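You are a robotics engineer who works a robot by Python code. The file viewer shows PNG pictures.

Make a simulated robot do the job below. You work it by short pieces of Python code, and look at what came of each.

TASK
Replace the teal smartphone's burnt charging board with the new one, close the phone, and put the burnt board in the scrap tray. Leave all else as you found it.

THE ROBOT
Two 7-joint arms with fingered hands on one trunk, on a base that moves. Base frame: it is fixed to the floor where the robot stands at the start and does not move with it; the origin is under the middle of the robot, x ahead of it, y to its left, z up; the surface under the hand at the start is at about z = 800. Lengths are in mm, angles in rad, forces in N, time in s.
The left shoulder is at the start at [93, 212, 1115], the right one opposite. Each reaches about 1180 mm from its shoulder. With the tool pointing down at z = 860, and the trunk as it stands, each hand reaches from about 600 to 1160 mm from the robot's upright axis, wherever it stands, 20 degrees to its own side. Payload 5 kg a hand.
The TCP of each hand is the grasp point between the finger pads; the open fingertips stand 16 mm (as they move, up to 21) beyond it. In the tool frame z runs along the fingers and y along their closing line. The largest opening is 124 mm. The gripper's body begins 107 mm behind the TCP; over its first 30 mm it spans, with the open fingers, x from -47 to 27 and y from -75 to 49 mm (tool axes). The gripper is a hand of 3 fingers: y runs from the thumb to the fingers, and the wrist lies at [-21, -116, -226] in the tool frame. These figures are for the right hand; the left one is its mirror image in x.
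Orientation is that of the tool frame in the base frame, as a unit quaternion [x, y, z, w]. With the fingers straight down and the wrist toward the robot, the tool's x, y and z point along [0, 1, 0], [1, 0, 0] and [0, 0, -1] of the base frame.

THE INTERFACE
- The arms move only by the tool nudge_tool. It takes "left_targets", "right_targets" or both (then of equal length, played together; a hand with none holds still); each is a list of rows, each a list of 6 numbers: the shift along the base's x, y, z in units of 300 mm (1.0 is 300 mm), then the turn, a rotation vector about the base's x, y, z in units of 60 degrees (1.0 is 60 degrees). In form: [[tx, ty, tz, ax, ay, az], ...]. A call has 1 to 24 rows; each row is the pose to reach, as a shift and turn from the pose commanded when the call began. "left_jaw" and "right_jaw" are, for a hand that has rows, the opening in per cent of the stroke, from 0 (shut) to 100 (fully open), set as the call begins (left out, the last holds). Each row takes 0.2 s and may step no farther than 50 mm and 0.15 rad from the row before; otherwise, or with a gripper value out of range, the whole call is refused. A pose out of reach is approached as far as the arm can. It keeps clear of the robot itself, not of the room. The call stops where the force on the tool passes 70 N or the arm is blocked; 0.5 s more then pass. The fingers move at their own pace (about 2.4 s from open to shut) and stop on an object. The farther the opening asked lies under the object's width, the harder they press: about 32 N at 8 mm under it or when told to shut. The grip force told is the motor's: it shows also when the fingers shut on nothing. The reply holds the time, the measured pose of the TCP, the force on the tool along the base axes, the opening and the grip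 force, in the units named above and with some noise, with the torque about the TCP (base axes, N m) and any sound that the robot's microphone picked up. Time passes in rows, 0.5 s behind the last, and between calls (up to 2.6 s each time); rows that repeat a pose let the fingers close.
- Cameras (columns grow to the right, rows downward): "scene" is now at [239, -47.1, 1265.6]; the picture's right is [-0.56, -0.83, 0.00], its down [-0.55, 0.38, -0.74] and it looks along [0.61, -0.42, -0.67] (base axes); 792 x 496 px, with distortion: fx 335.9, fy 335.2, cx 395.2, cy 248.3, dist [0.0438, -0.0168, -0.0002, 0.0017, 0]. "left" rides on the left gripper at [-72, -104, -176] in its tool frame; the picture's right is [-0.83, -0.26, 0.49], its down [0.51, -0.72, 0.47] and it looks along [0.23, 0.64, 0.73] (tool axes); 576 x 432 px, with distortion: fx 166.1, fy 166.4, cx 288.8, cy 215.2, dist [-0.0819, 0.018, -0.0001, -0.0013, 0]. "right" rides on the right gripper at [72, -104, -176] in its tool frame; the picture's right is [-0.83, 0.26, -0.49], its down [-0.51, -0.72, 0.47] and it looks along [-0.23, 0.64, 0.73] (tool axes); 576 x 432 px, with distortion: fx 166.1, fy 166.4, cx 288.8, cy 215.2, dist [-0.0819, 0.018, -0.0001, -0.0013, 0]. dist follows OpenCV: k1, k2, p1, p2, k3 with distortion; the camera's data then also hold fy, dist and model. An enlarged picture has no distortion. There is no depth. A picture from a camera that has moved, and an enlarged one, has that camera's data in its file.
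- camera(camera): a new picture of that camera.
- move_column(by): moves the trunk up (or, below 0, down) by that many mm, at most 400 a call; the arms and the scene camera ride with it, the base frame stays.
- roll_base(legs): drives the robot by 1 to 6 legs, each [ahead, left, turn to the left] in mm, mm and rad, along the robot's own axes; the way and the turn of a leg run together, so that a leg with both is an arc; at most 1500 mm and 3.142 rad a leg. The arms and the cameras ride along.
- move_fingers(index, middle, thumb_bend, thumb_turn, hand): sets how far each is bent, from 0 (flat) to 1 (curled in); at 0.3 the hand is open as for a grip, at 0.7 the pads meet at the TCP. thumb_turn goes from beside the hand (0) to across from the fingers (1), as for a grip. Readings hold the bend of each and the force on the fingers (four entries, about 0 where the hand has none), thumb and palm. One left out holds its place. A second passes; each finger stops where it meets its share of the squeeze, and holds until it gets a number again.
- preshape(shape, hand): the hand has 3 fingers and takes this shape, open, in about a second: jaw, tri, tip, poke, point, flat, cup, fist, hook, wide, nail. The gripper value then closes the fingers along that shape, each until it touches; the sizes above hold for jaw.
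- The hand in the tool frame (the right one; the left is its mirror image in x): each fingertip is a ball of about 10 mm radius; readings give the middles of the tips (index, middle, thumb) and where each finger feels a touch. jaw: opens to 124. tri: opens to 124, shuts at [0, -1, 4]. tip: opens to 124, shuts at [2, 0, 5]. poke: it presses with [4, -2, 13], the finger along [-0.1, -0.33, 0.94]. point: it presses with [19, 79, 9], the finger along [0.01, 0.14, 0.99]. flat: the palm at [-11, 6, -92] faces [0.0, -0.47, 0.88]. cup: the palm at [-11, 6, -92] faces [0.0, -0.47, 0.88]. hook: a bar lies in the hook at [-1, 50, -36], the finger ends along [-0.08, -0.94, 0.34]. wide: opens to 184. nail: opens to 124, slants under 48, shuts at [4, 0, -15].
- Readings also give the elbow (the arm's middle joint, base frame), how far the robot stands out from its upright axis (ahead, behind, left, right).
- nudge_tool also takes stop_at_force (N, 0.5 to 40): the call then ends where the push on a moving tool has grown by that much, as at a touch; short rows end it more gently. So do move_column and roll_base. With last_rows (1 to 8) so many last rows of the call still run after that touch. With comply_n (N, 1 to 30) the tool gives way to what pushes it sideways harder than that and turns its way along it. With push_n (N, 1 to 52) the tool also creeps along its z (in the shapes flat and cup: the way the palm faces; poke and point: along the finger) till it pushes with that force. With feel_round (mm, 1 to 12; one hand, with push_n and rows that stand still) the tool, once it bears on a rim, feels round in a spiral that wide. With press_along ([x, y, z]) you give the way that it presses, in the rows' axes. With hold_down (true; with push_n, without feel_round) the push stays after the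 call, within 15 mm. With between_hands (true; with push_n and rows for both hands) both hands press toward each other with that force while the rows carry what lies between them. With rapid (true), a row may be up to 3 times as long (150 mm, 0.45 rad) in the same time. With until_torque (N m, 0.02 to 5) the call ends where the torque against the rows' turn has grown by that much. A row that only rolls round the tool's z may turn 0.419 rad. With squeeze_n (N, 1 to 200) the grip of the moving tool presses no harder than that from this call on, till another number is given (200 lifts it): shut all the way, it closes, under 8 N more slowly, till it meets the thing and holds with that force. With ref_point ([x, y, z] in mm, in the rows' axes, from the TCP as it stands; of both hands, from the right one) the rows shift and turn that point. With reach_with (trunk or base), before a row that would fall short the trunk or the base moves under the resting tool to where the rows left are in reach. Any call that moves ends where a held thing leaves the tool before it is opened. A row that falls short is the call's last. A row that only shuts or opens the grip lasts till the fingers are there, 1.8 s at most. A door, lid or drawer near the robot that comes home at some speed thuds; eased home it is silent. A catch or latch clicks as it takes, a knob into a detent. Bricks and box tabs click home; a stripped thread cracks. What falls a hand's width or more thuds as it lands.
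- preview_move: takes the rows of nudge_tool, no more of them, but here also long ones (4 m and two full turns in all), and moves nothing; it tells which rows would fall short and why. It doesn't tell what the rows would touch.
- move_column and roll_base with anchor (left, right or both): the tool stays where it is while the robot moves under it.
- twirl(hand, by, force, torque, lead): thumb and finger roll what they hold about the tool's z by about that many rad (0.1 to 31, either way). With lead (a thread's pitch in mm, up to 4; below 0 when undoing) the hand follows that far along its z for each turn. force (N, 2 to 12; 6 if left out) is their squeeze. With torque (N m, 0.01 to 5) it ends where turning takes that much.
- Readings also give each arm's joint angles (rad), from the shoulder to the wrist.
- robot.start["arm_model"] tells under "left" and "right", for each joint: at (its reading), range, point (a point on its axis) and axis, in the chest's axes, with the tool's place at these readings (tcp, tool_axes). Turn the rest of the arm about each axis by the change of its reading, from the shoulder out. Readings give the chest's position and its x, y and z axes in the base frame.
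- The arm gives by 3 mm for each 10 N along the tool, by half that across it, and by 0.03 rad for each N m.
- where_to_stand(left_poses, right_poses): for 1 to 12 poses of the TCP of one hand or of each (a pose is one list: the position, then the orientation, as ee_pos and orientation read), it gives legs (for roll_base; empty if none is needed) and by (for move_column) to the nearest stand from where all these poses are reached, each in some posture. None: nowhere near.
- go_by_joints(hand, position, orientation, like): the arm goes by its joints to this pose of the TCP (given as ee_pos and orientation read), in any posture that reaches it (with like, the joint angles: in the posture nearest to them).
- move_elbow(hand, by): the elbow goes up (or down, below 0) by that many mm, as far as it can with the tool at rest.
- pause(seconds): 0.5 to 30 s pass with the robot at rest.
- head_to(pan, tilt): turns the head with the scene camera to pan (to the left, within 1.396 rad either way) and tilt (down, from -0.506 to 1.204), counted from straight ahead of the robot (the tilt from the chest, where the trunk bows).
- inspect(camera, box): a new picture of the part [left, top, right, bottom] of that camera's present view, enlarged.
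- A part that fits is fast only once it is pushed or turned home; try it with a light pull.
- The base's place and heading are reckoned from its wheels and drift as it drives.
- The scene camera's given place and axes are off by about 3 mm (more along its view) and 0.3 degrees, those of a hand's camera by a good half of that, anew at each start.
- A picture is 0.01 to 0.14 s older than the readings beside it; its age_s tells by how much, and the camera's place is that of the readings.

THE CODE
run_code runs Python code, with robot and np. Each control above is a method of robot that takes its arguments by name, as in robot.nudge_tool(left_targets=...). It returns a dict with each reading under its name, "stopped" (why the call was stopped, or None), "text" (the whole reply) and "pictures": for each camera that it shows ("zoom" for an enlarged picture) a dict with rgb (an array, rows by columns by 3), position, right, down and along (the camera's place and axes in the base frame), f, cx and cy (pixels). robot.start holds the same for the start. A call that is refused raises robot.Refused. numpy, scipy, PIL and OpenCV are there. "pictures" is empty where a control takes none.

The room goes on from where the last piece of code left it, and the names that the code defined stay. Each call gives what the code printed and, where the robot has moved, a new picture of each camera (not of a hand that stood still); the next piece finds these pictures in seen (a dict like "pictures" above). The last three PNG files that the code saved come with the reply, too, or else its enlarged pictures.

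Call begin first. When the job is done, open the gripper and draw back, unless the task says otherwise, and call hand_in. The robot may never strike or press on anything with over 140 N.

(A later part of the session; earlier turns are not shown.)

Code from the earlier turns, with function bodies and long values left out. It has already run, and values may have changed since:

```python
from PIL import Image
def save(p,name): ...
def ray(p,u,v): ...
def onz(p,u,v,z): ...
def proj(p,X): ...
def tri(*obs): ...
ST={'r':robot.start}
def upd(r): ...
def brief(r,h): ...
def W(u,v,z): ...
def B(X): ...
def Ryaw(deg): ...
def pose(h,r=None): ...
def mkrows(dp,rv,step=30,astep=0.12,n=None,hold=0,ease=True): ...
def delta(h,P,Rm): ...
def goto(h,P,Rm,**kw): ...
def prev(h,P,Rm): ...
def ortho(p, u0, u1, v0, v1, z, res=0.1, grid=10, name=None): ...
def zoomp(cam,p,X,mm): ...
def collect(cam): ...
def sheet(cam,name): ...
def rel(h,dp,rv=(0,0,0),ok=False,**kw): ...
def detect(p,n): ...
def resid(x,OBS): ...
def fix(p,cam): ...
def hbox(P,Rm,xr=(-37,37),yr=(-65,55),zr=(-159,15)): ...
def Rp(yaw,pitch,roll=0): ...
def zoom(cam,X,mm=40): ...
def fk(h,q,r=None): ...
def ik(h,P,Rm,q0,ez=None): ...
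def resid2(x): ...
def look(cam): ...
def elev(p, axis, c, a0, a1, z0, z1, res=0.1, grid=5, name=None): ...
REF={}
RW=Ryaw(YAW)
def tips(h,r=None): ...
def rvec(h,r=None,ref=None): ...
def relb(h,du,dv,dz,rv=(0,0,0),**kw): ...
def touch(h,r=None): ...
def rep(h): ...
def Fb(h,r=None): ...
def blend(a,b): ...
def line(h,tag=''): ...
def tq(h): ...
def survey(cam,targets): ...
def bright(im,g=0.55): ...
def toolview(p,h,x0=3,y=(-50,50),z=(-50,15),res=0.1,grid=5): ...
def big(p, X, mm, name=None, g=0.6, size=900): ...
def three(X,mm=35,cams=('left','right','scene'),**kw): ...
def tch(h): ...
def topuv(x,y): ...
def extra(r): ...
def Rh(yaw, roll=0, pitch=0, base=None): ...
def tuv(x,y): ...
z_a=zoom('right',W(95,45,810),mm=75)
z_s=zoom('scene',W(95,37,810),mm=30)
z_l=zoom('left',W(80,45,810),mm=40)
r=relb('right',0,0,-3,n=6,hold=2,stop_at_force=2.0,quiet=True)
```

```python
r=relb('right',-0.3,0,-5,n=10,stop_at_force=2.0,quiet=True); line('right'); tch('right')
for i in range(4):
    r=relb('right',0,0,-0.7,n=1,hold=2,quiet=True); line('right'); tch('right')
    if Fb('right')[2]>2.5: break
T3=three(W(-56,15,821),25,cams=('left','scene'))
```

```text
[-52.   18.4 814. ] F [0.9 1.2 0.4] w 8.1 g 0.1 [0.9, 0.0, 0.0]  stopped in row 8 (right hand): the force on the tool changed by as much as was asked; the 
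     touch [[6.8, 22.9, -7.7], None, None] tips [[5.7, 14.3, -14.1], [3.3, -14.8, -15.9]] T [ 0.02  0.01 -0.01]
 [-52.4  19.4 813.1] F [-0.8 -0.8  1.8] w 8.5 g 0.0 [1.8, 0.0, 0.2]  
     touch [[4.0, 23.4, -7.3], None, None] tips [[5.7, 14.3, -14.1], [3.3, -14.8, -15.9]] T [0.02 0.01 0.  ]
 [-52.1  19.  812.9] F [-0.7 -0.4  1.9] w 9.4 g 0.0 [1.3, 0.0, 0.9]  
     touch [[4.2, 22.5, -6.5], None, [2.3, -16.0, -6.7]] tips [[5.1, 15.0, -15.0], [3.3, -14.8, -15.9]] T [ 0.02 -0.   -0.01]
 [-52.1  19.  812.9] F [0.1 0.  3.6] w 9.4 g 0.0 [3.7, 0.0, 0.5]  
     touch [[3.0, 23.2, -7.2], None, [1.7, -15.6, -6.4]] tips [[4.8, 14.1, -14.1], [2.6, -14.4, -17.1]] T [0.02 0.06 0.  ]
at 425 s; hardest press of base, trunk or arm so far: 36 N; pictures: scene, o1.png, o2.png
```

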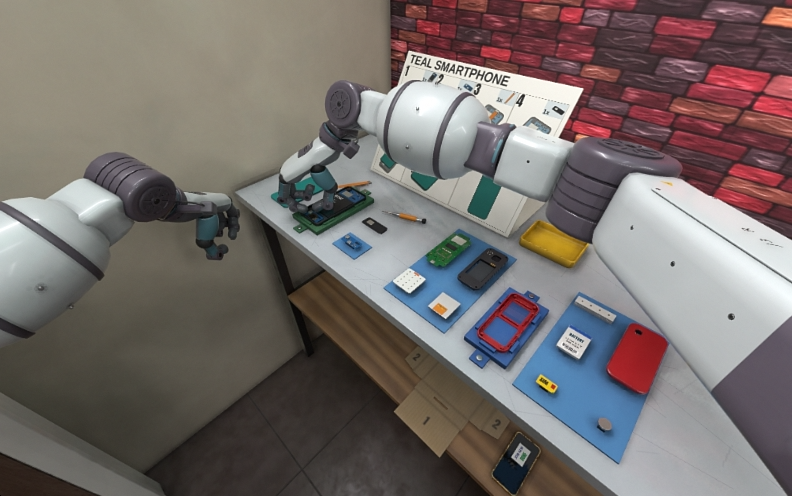

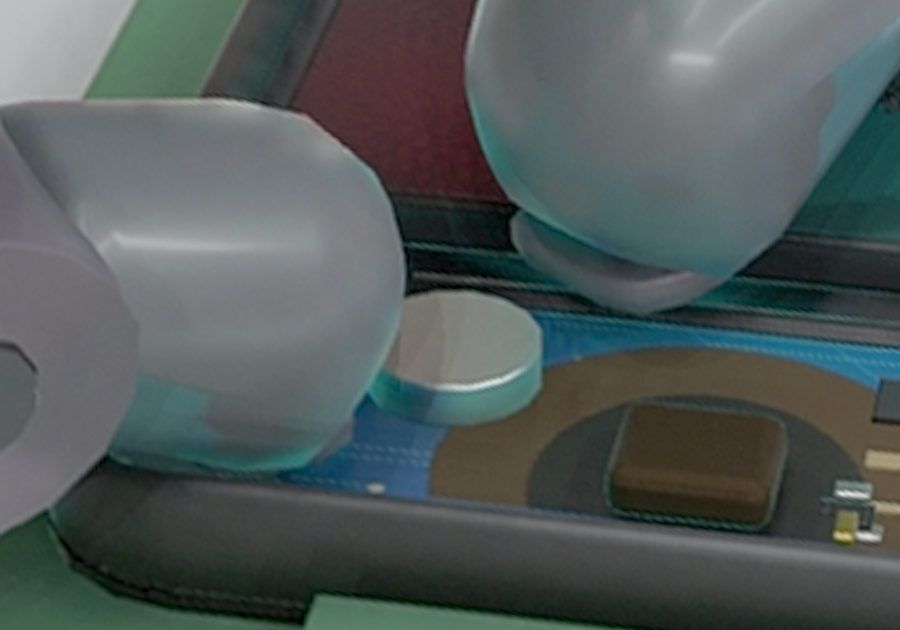

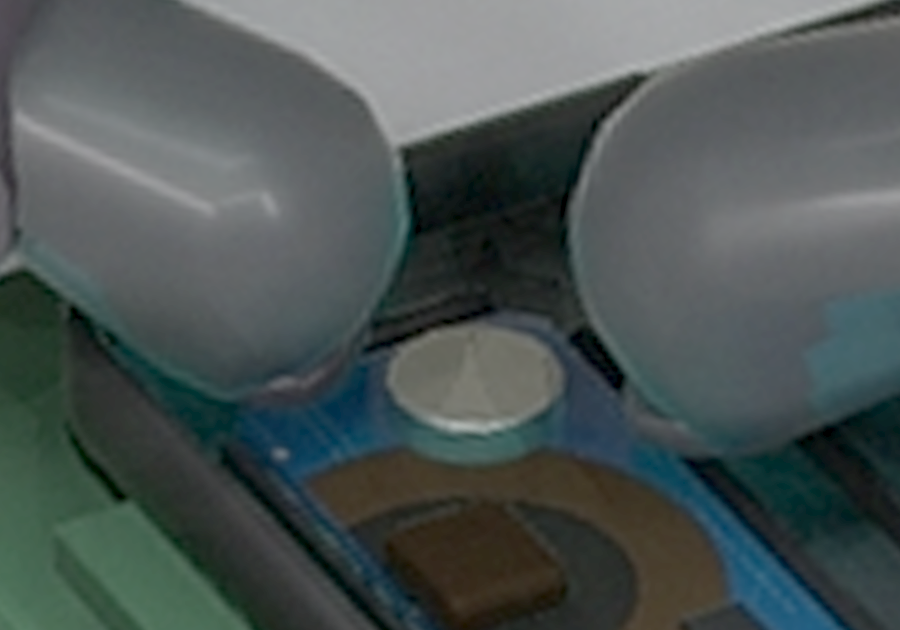

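```python
r=relb('right',-0.4,0.4,-0.6,n=2,hold=3,jaw=4.8,squeeze_n=5,quiet=True,ok=True); line('right'); tch('right')
r=relb('right',0,0,0,n=4,push_n=4,quiet=True,ok=True); line('right'); tch('right')
r=relb('right',0,0,0,n=6,jaw=0,squeeze_n=6,quiet=True,ok=True); line('right'); tch('right')
T3=three(W(-56,15,821),25,cams=('left','scene'))
```

```text
[-51.9  19.7 812.4] F [-0.1 -0.9  4. ] w 4.4 g 1.0 [3.8, 0.0, 0.8]  
     touch [[3.3, 19.0, -8.3], None, [0.8, -8.6, -7.1]] tips [[5.9, 10.6, -14.9], [2.6, -12.5, -16.0]] T [ 0.07  0.09 -0.01]
 [-51.7  19.6 812.1] F [ 0.1 -0.4  3.9] w 5.8 g 0.6 [2.2, 0.0, 1.4]  
     touch [[3.5, 23.5, -7.7], None, [-2.4, -11.9, -7.1]] tips [[5.9, 10.6, -14.9], [2.6, -12.5, -16.0]] T [0.02 0.03 0.01]
 [-52.   19.4 812.5] F [ 0.1 -0.7  4.2] w 3.8 g 5.8 [6.3, 0.0, 5.3]  
     touch [[5.8, 9.0, -7.0], None, [5.4, -6.8, -6.4]] tips [[5.9, 10.6, -14.9], [2.6, -12.5, -16.0]] T [ 0.01  0.03 -0.02]
at 429 s; hardest press of base, trunk or arm so far: 36 N; pictures: scene, right, o1.png, o2.png
```

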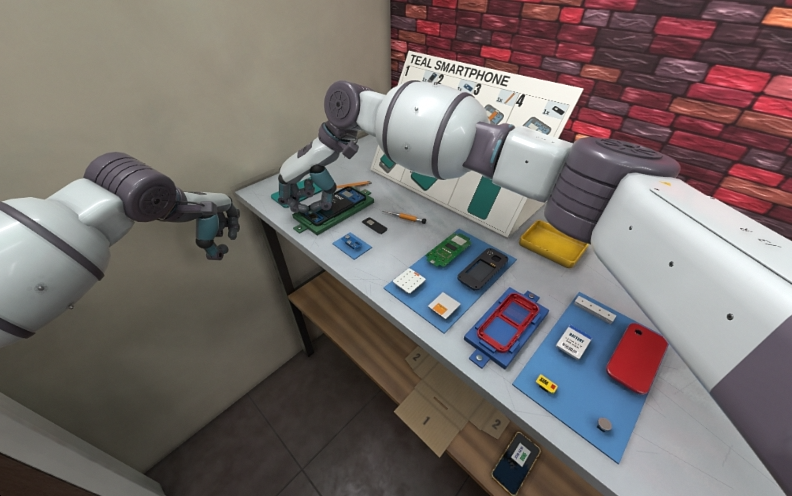

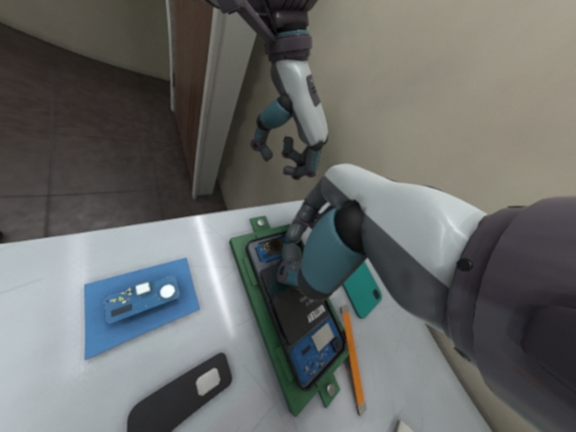

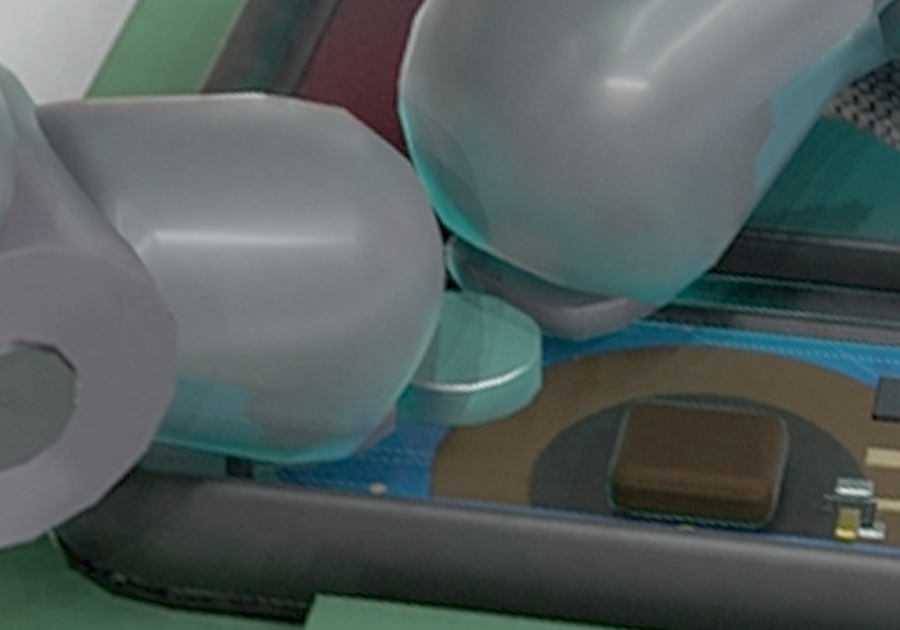

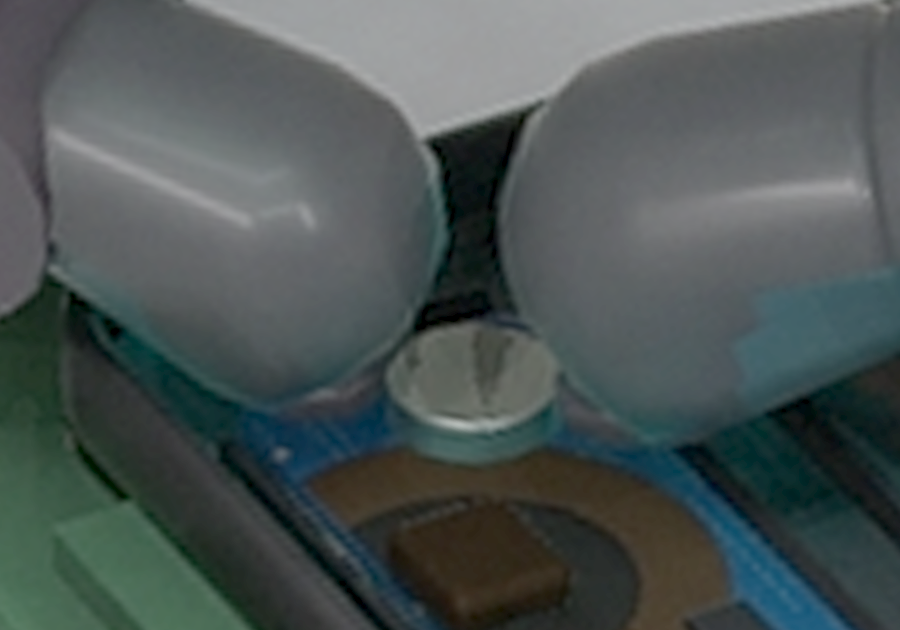

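```python
REF['board_grip']=T3; BOARD_POSE=pose('right')
r=relb('right',0,0,0,n=4,jaw=0,squeeze_n=11,quiet=True,ok=True); line('right'); tch('right')
a45=np.array([-0.7071,-0.7071,0]); PRY=0
for i in range(8):
    if r['stopped'] or extra(r) or r['right_gripper_width']<1.5: break
    dz=0.19 if Fb('right')[2]>2.0 else 0
    r=relb('right',0,0,dz,rv=0.5*a45,n=1,hold=2,quiet=True,ok=True); PRY+=0.5; line('right',PRY); tch('right')
T3=three(W(-57,5,820),32,cams=('left','scene'))
```

```text
[-52.   19.6 812.7] F [-0.2 -0.4  4.2] w 2.9 g 11.1 [10.3, 0.0, 9.3]  
     touch [[5.7, 6.9, -5.6], None, [5.9, -5.7, -6.1]] tips [[5.9, 10.6, -14.9], [2.6, -12.5, -16.0]] T [-0.01  0.06  0.05]
0.5 [-52.1  19.4 812.8] F [0.5 0.4 3.8] w 2.6 g 10.5 [11.4, 0.0, 8.6]  
     touch [[6.4, 8.9, -5.9], None, [6.0, -6.1, -6.7]] tips [[5.9, 10.6, -14.9], [2.6, -12.5, -16.0]] T [ 0.04  0.05 -0.01]
1.0 [-51.7  19.4 812.8] F [-1.1  0.4  4.5] w 2.5 g 10.9 [12.7, 0.1, 8.0]  
     touch [[4.6, 9.1, -6.9], None, [5.5, -5.5, -5.5]] tips [[5.9, 10.6, -14.9], [2.6, -11.9, -16.0]] T [0.06 0.06 0.01]
1.5 [-52.6  18.9 813.2] F [0.4 1.1 5. ] w 2.3 g 11.0 [14.0, 0.0, 8.3]  
     touch [[4.6, 9.7, -6.5], None, [6.1, -5.7, -5.8]] tips [[5.9, 10.6, -14.9], [3.3, -12.8, -15.8]] T [0.01 0.07 0.  ]
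2.0 [-52.6  19.  813.3] F [0.4 0.2 4.9] w 2.1 g 10.9 [14.4, 0.1, 8.9]  
     touch [[5.1, 9.7, -6.9], None, [6.3, -6.2, -6.0]] tips [[6.3, 9.8, -15.0], [3.3, -12.8, -15.8]] T [ 0.06  0.1  -0.04]
2.5 [-52.6  19.1 813.6] F [ 0.7 -0.5  4.4] w 2.3 g 10.9 [14.0, 0.0, 8.8]  
     touch [[5.6, 9.4, -7.3], None, [5.8, -5.2, -5.8]] tips [[6.3, 9.8, -15.0], [3.3, -12.8, -15.8]] T [ 0.08  0.06 -0.02]
3.0 [-53.4  20.4 812.9] F [-0.1 -0.2  3.9] w 2.3 g 11.2 [13.7, 0.1, 8.6]  
     touch [[5.4, 9.6, -6.2], None, [6.3, -5.7, -6.3]] tips [[6.3, 9.8, -15.0], [3.3, -12.8, -15.8]] T [ 0.05  0.08 -0.01]
3.5 [-53.3  20.4 813.1] F [-0.8 -0.2  4.2] w 2.3 g 11.3 [13.1, 0.1, 8.2]  
     touch [[5.0, 9.1, -8.2], None, [5.7, -5.8, -6.3]] tips [[6.3, 9.8, -15.0], [3.3, -12.8, -15.8]] T [ 0.07  0.09 -0.01]
4.0 [-53.2  20.3 813.3] F [-0.7  0.7  3.6] w 2.3 g 10.3 [13.3, 0.0, 8.0]  
     touch [[5.7, 9.1, -5.7], None, [6.5, -6.2, -6.5]] tips [[6.3, 9.8, -15.0], [3.3, -12.8, -15.8]] T [0.06 0.06 0.01]
at 435 s; hardest press of base, trunk or arm so far: 36 N; pictures: scene, right, o1.png, o2.png
```

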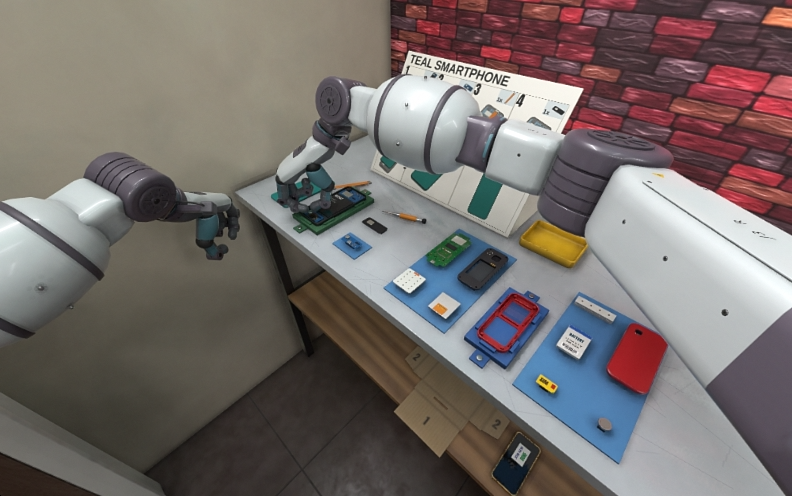

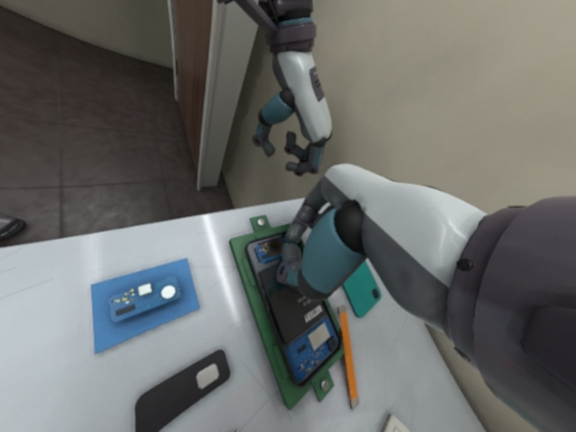

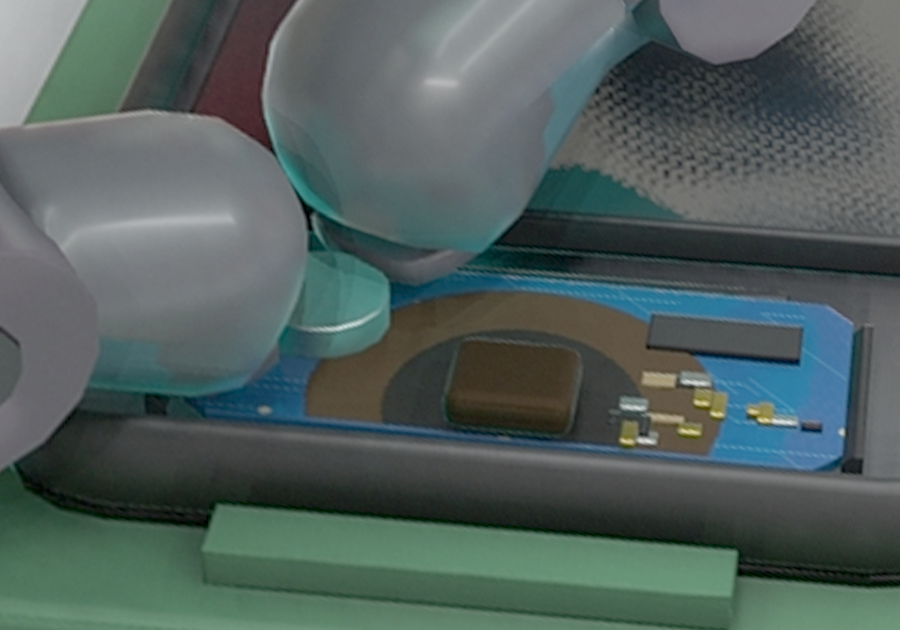

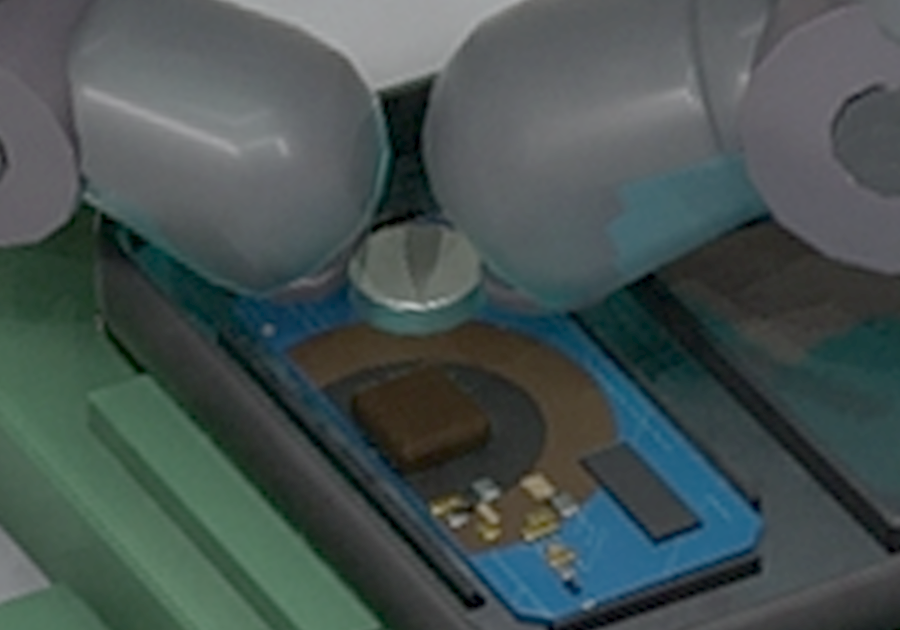

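```python
r=relb('right',0,0,4,n=4,hold=2,quiet=True,ok=True); line('right'); tch('right')
if not r['stopped']:
    r=relb('right',0,0,5,rv=-PRY*a45,n=5,hold=2,quiet=True,ok=True); line('right'); tch('right')
T3=three(W(-57,5,823),32,cams=('left','scene'))
```

```text
[-52.1  18.8 815. ] F [-0.2 -0.2 -0.2] w 3.3 g 5.0 [3.2, 0.0, 3.2]  
     touch [[5.7, 4.0, -5.5], None, [6.3, -5.6, -6.4]] tips [[6.0, 10.7, -14.5], [1.5, -12.9, -16.8]] T [-0.03 -0.01  0.01]
 [-52.6  20.4 819.9] F [ 0.1 -0.   0. ] w 3.3 g 5.1 [3.2, 0.1, 3.2]  
     touch [[6.7, 3.6, -5.7], None, [5.9, -6.1, -6.4]] tips [[6.0, 10.7, -14.5], [1.5, -12.9, -16.8]] T [ 0.02 -0.01 -0.04]
at 438 s; hardest press of base, trunk or arm so far: 36 N; pictures: scene, right, o1.png, o2.png
```

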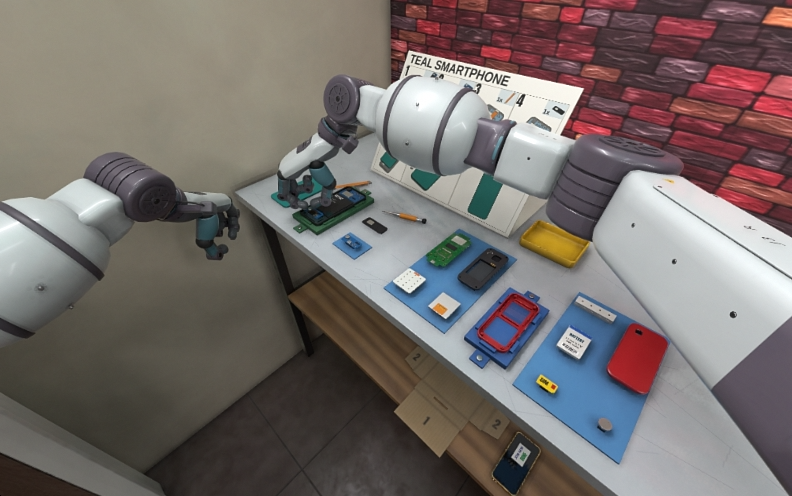

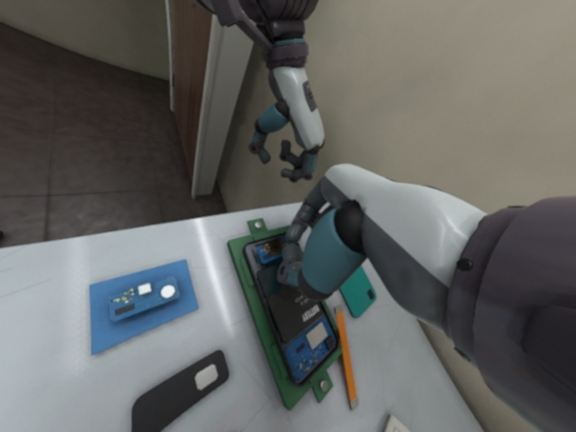

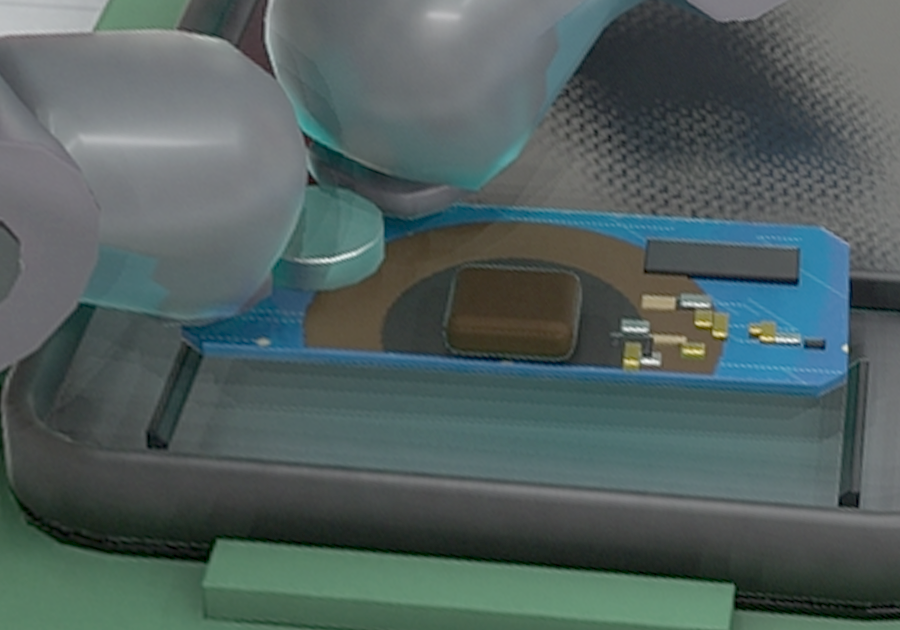

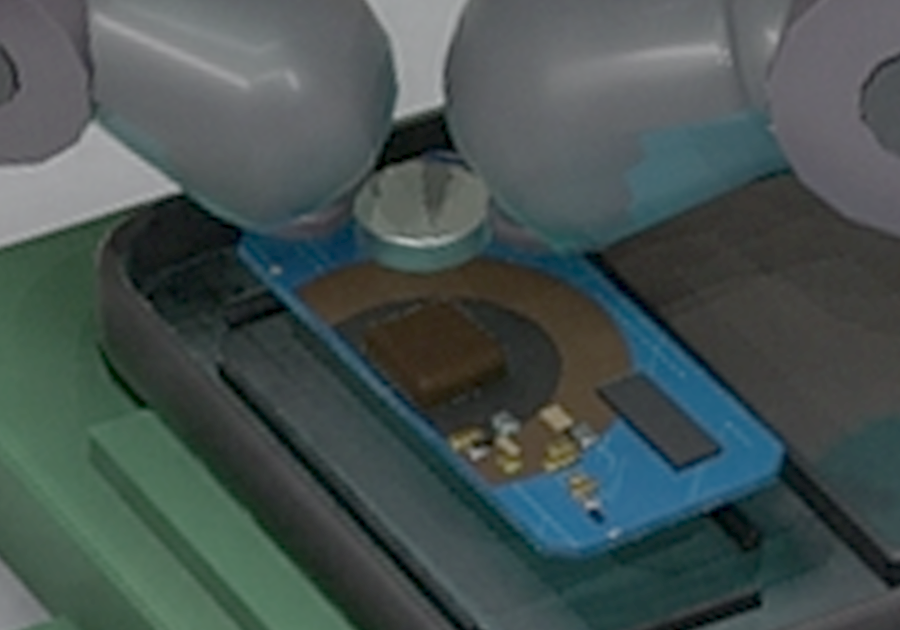

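```python
REF['board_up']=T3; BOARD_UP=pose('right')
r=relb('right',0,0,25,n=5,quiet=True); line('right')
r=goto('right',W(20,-140,850),Rh(20),step=15,astep=0.06); line('right')
REF['pocket_left']=zoom('left',W(-57,0,818),mm=30)
r=goto('right',W(60,-300,865),Rh(-30),step=15,astep=0.08); line('right')
XT=np.array([564.5,-522.7,808]); print(B(XT))
z_a=zoom('right',XT,mm=110); Image.fromarray(bright(ortho(z_a,150,320,-520,-300,815,res=0.25,grid=10),0.8)).save('o1.png'); print(B(z_a['position']))
z_s=zoom('scene',XT,mm=100); big(z_s,XT,100,name='o2.png',g=0.8)
```

```text
[-52.2  19.5 845.3] F [-0.3  0.2  0.3] w 3.3 g 4.6 [3.1, 0.0, 3.1]  
t=442.6 stop=None right pos=[ 696.7 -195.5  849.4] q=[0.325, 0.946, -0.001, -0.001] F=[ 1.  -0.1 -0.9] T=[ 0.02  0.02 -0.02] w=3.2 g=5.5 ff=[4.1, 0.0, 0.0, 0.0, 3.9, 0.0]
   bench [  20.99 -142.57  849.4 ] elbow [ 177.43 -674.   1057.7 ]
 [  21.  -142.6  849.4] F [ 0.6  0.8 -0.9] w 3.2 g 5.5 [4.1, 0.0, 3.9]  
t=445.1 stop=None right pos=[ 585.4 -311.2  866. ] q=[0.693, 0.721, 0.003, -0.002] F=[-1.   0.3 -0.2] T=[0.01 0.01 0.02] w=2.4 g=5.2 ff=[4.1, 0.0, 0.1, 0.1, 4.1, 0.0]
   bench [  59.91 -298.32  866.  ] elbow [ 192.04 -819.59 1078.  ]
 [  59.9 -298.3  866. ] F [-0.8 -0.7 -0.2] w 2.4 g 5.2 [4.1, 0.0, 4.1]  
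[ 228.02 -428.36  808.  ]
[ -52.22 -352.28 1043.02]
at 445 s; hardest press of base, trunk or arm so far: 36 N; pictures: scene, right, o1.png, o2.png
```

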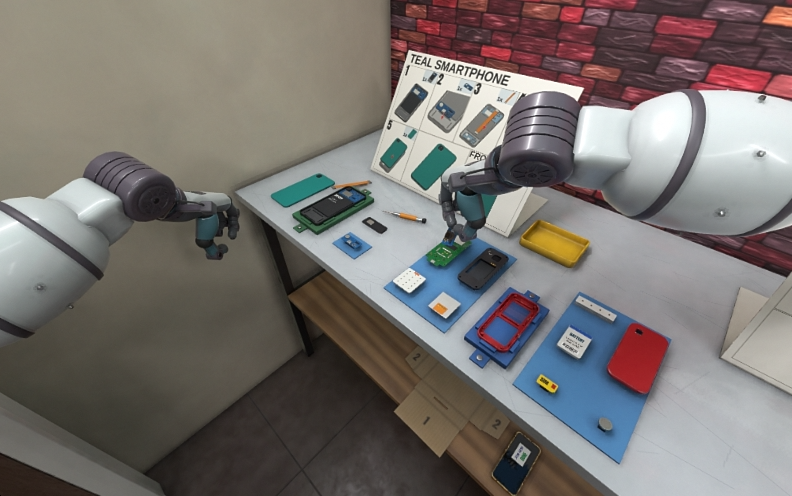

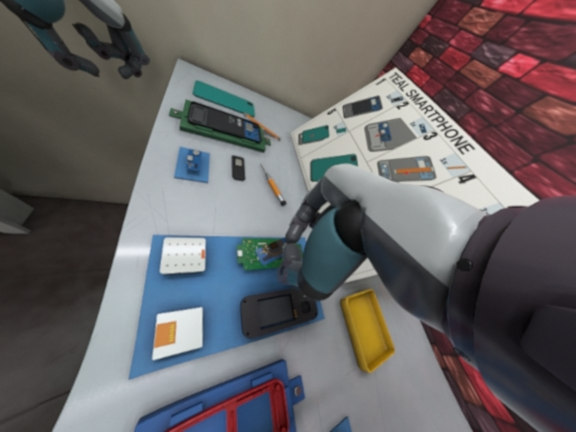

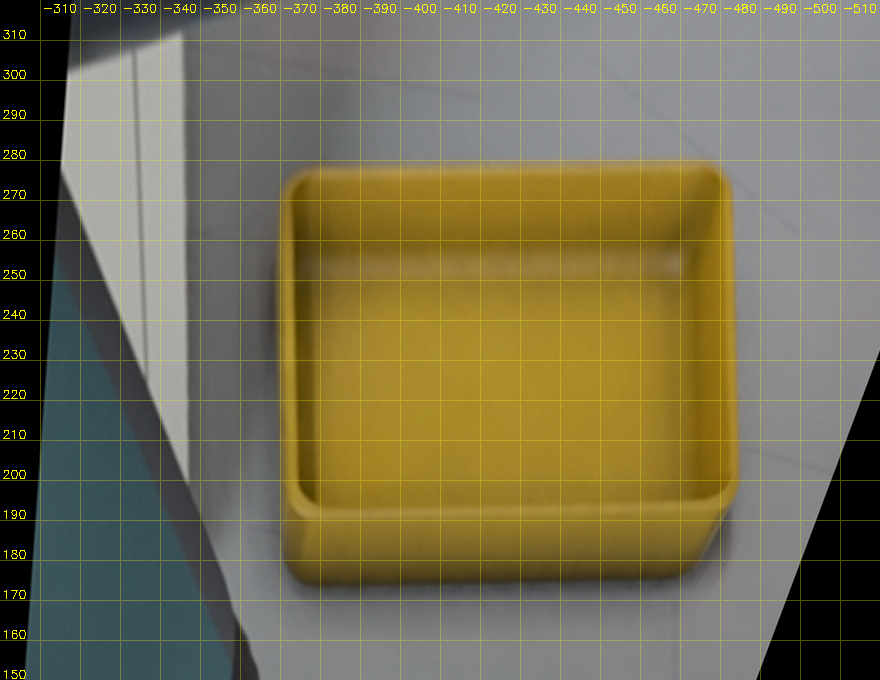

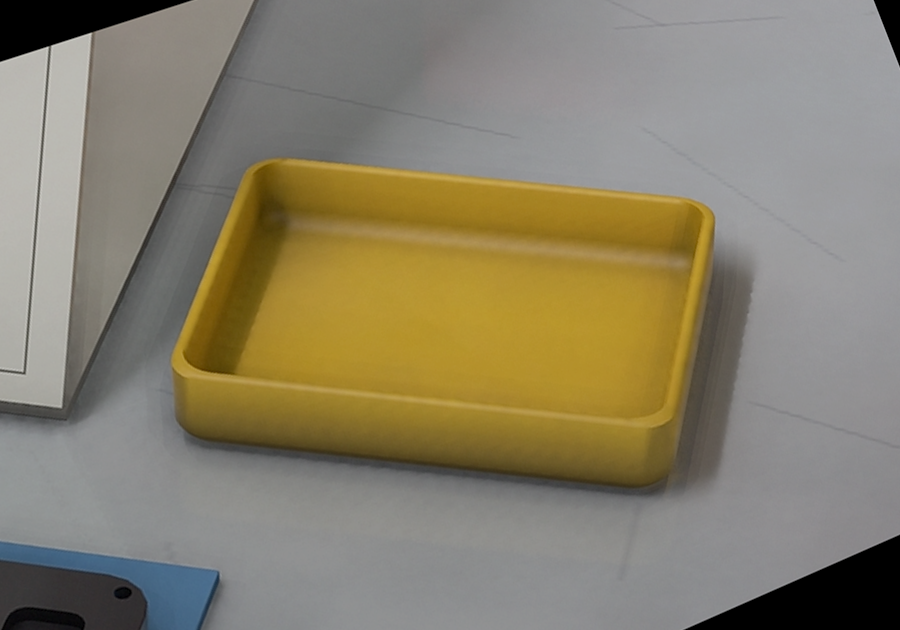

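```python
def clear_red(h='right'):
    _,_,pts=fk(h,np.array(ST['r'][h+'_joint angles'])); out=[]
    for (a,b_,v0,v1) in [((157,800),(280,1070),-1150,-716),((180,800),(303,1070),-345,75)]:
        best=1e9
        for i,j in [(1,3),(3,5),(5,6)]:
            for t in np.linspace(0,1,30):
                p=B(pts[i]*(1-t)+pts[j]*t); A=np.array(a,float); D=np.array(b_,float)-A
                s=np.clip((p[[0,2]]-A)@D/(D@D),0,1); d2=np.linalg.norm(p[[0,2]]-A-s*D); dv=max(0,v0-p[1],p[1]-v1); best=min(best,np.hypot(d2,dv))
        out.append(round(best))
    return out
print(clear_red())
r=upd(robot.move_elbow(hand='right',by=140)); line('right'); print(B(r['right_elbow']),r['right_joint angles'],clear_red())
r=goto('right',W(90,-430,865),Rh(-45),step=15,astep=0.08); line('right'); print(r['right_joint angles'],clear_red())
r=goto('right',W(160,-435,860),Rh(-45),step=15); line('right'); print(r['right_joint angles'],clear_red())
```

```text
[83, 234]
 [  59.6 -297.8  865.5] F [-0.4 -0.7  0.3] w 2.4 g 4.7 [3.9, 0.0, 4.1]  
[ 183.13 -804.44 1210.  ] [2.646, 1.082, -2.19, 2.197, 0.993, -1.0, 1.274] [173, 236]
t=449.9 stop=None right pos=[ 490.7 -407.4  865.9] q=[0.784, 0.621, -0.001, 0.004] F=[ 0.  -0.6  0.5] T=[ 0.01 -0.02 -0.03] w=2.4 g=5.1 ff=[4.1, 0.0, 0.1, 0.0, 4.2, 0.0]
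   bench [  91.13 -429.65  865.9 ] elbow [ 167.45 -940.73 1144.9 ]
 [  91.1 -429.7  865.9] F [ 0.5 -0.3  0.5] w 2.4 g 5.1 [4.1, 0.0, 4.2]  
[2.531, 1.414, -2.039, 2.402, 0.885, -1.264, 1.346] [135, 276]
t=451.2 stop=None right pos=[ 522.  -466.9  860.1] q=[0.78, 0.625, 0.001, 0.0] F=[ 0.1 -0.2 -0.4] T=[ 0.02  0.01 -0.02] w=2.4 g=5.0 ff=[3.9, 0.1, 0.0, 0.1, 4.1, 0.1]
   bench [ 158.17 -434.73  860.1 ] elbow [ 156.01 -969.9  1132.3 ]
 [ 158.2 -434.7  860.1] F [ 0.2 -0.  -0.4] w 2.4 g 5.0 [3.9, 0.1, 4.1]  
[2.503, 1.477, -2.009, 2.272, 0.932, -1.161, 1.169] [137, 230]
at 451 s; hardest press of base, trunk or arm so far: 36 N; pictures: scene, right
```

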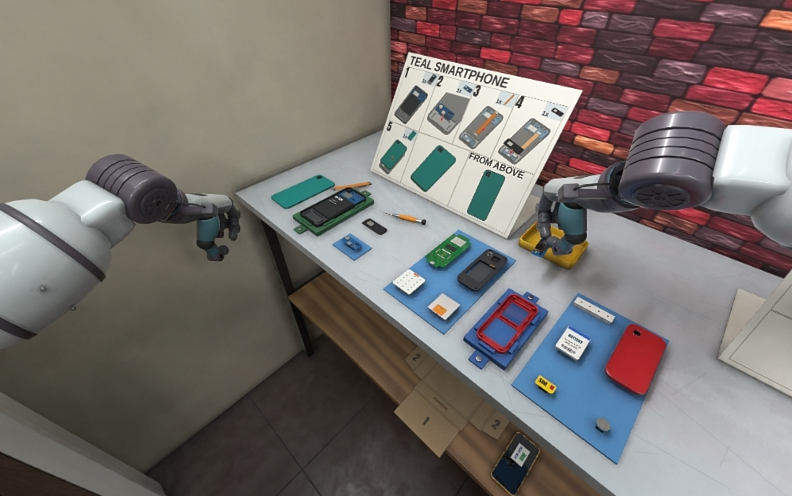

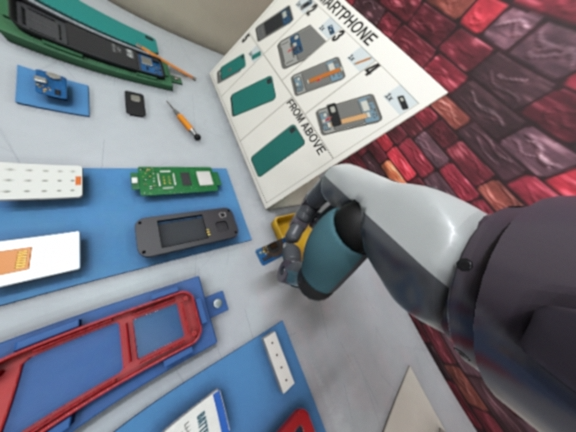

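```python
r=goto('right',W(239,-432,840),Rh(-45),step=12,hold=2); line('right'); print(r['right_joint angles'],clear_red())
T3=three(W(228,-425,820),80,cams=('right','scene'),g=0.8)
```

```text
t=453.2 stop=None right pos=[ 566.7 -534.   840.1] q=[0.784, 0.621, 0.0, 0.0] F=[0.2 1.2 0.4] T=[-0.02  0.01  0.01] w=1.7 g=5.3 ff=[4.1, 0.1, 0.0, 0.1, 4.2, 0.1]
   bench [ 238.76 -432.5   840.1 ] elbow [ 156.03 -966.85 1128.1 ]
 [ 238.8 -432.5  840.1] F [-0.3  0.3  0.2] w 1.7 g 5.3 [4.1, 0.1, 4.2]  
[2.443, 1.477, -1.988, 2.087, 0.976, -1.037, 1.026] [113, 180]
at 453 s; hardest press of base, trunk or arm so far: 36 N; pictures: scene, right, o1.png, o2.png
```

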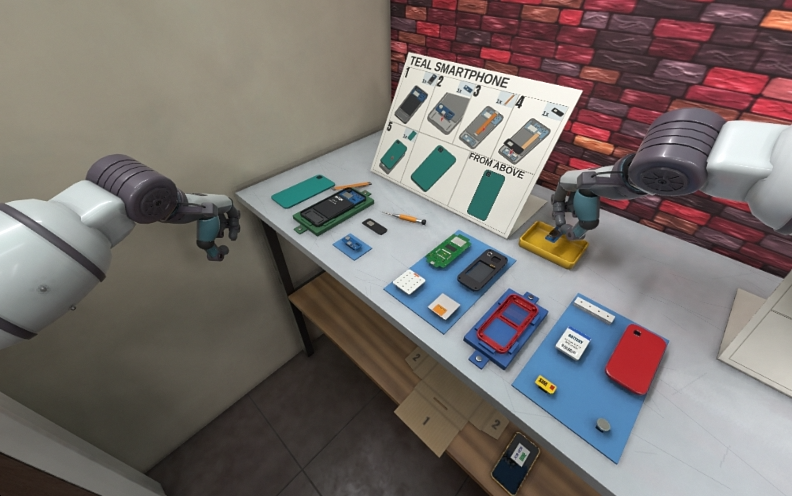

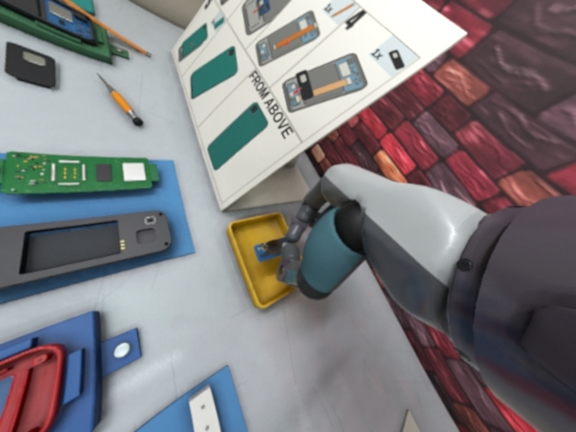

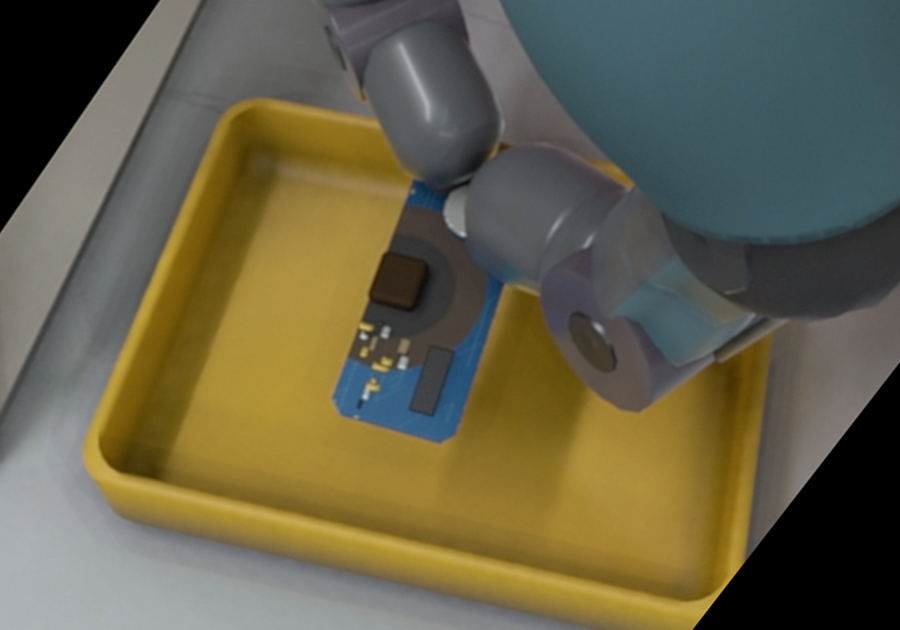

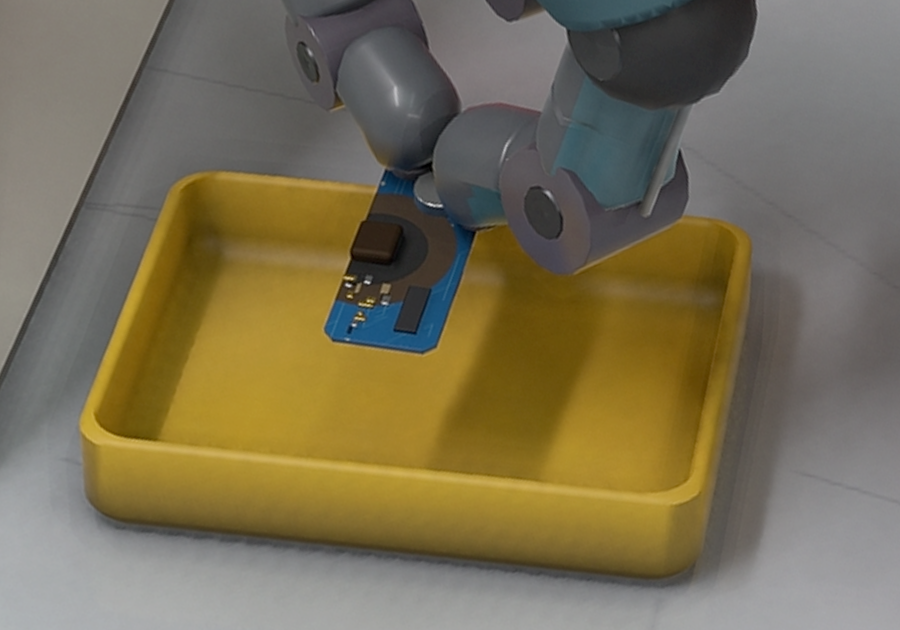

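```python
r=relb('right',-3,0,-20,n=5,hold=1,quiet=True); line('right'); print(clear_red())
r=relb('right',0,0,-19,n=19,stop_at_force=1.8,quiet=True); line('right'); tch('right'); print(clear_red())
T3=three(W(228,-425,812),70,cams=('right','scene'),g=0.8)
```

```text
[ 235.9 -431.9  817.9] F [-0.2  0.   0.1] w 1.7 g 4.9 [4.1, 0.1, 4.1]  
[108, 177]
 [ 235.9 -432.   803.4] F [-0.3 -0.1  0.1] w 0.2 g 7.4 [0.0, 0.1, 0.1]  stopped in row 19 (right hand): the held thing left the tool; the commanded pose is now th
     touch None tips [[7.0, 7.2, -15.0], [3.3, -9.5, -17.0]] T [ 0.01  0.02 -0.01]
[103, 174]
at 459 s; hardest press of base, trunk or arm so far: 36 N; pictures: scene, right, o1.png, o2.png
```

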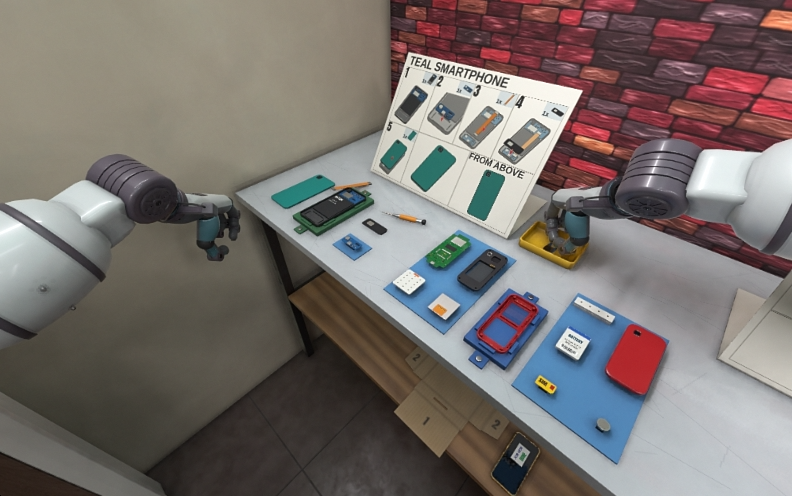

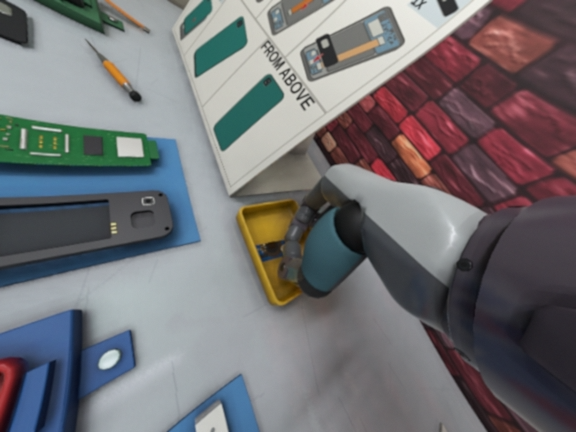

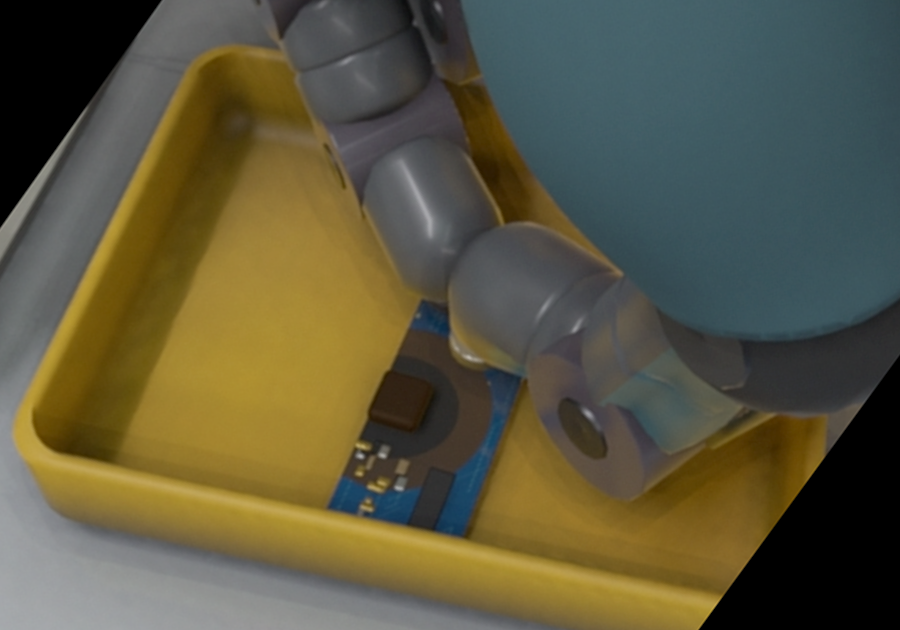

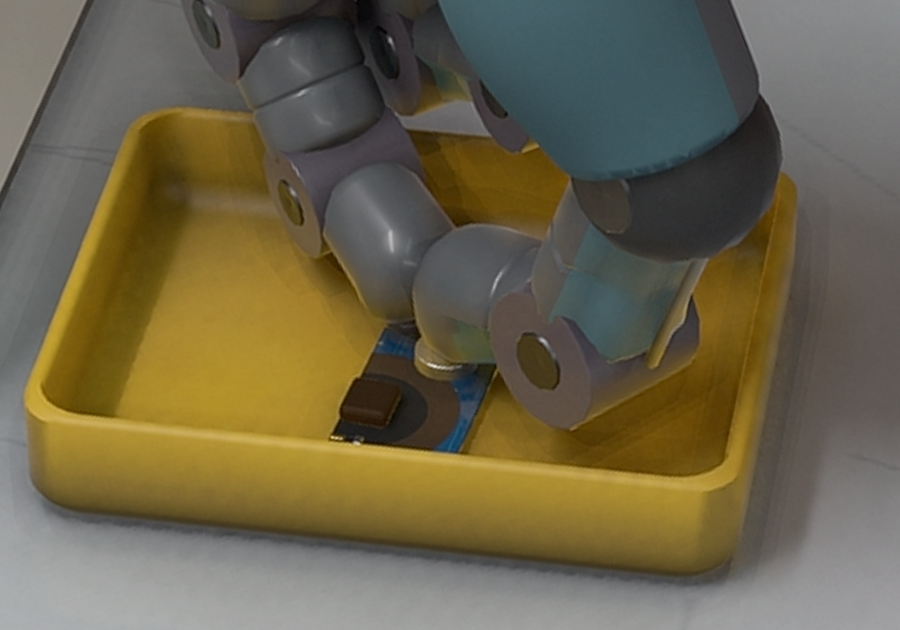

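```python
r=relb('right',0,0,55,n=6,quiet=True); line('right')
r=goto('right',W(140,-435,870),Rh(-45),step=15,jaw=8); print(clear_red())
z_s=zoom('scene',XT,mm=80); big(z_s,XT,75,name='o1.png',g=0.8)
z_a=zoom('right',XT,mm=80); 
r=goto('right',W(40,-280,880),Rh(-25),step=20); print(clear_red(),r['right_joint angles'])
r=goto('right',W(-10,-100,860),Rh(20),step=20,hold=2); print(clear_red(),r['right_joint angles'])
z_a=zoom('right',W(-55,-125,811),mm=50); print(B(z_a['position']))
Image.fromarray(bright(ortho(z_a,-85,-25,-165,-85,811,res=0.09,grid=5),0.8)).save('o2.png')
z_l=zoom('left',W(-55,-115,811),mm=40)
if z_l is not None: big(z_l,W(-55,-120,811),35,name='o3.png',g=0.8)
```

```text
[ 238.3 -431.6  857.7] F [-0.7  0.1  0.2] w 0.2 g 10.6 [0.1, 0.0, 0.1]  
t=462.1 stop=None right pos=[ 509.6 -449.7  869.6] q=[0.781, 0.624, -0.001, -0.001] F=[-0.3  1.  -0.1] T=[0.   0.   0.01] w=8.3 g=0.0 ff=[0.1, 0.0, 0.0, 0.0, 0.1, 0.1]
   bench [ 137.01 -436.11  869.6 ] elbow [ 160.48 -968.22 1128.7 ]
[135, 246]
t=464.6 stop=None right pos=[ 591.5 -286.2  879.8] q=[0.662, 0.749, -0.001, -0.001] F=[ 1.2 -0.5  0.2] T=[-0.01 -0.02  0.  ] w=8.4 g=0.0 ff=[0.1, 0.0, 0.0, 0.0, 0.1, 0.0]
   bench [  41.97 -279.88  879.8 ] elbow [ 193.48 -792.64 1168.9 ]
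[133, 249] [2.382, 1.094, -1.878, 2.178, 1.005, -1.087, 1.134]
t=467.2 stop=None right pos=[ 714.7 -145.7  859.5] q=[0.325, 0.946, 0.001, -0.001] F=[ 0.3 -0.1  0.3] T=[ 0.02  0.   -0.03] w=8.4 g=0.2 ff=[0.0, 0.0, 0.0, 0.1, 0.0, 0.0]
   bench [ -11.64 -100.87  859.5 ] elbow [ 163.22 -624.37 1157.8 ]
[172, 208] [2.248, 0.738, -1.791, 1.662, 1.62, -0.757, 0.005]
[ -42.9  -220.86 1035.33]
at 467 s; hardest press of base, trunk or arm so far: 36 N; pictures: scene, right, o1.png, o2.png
```

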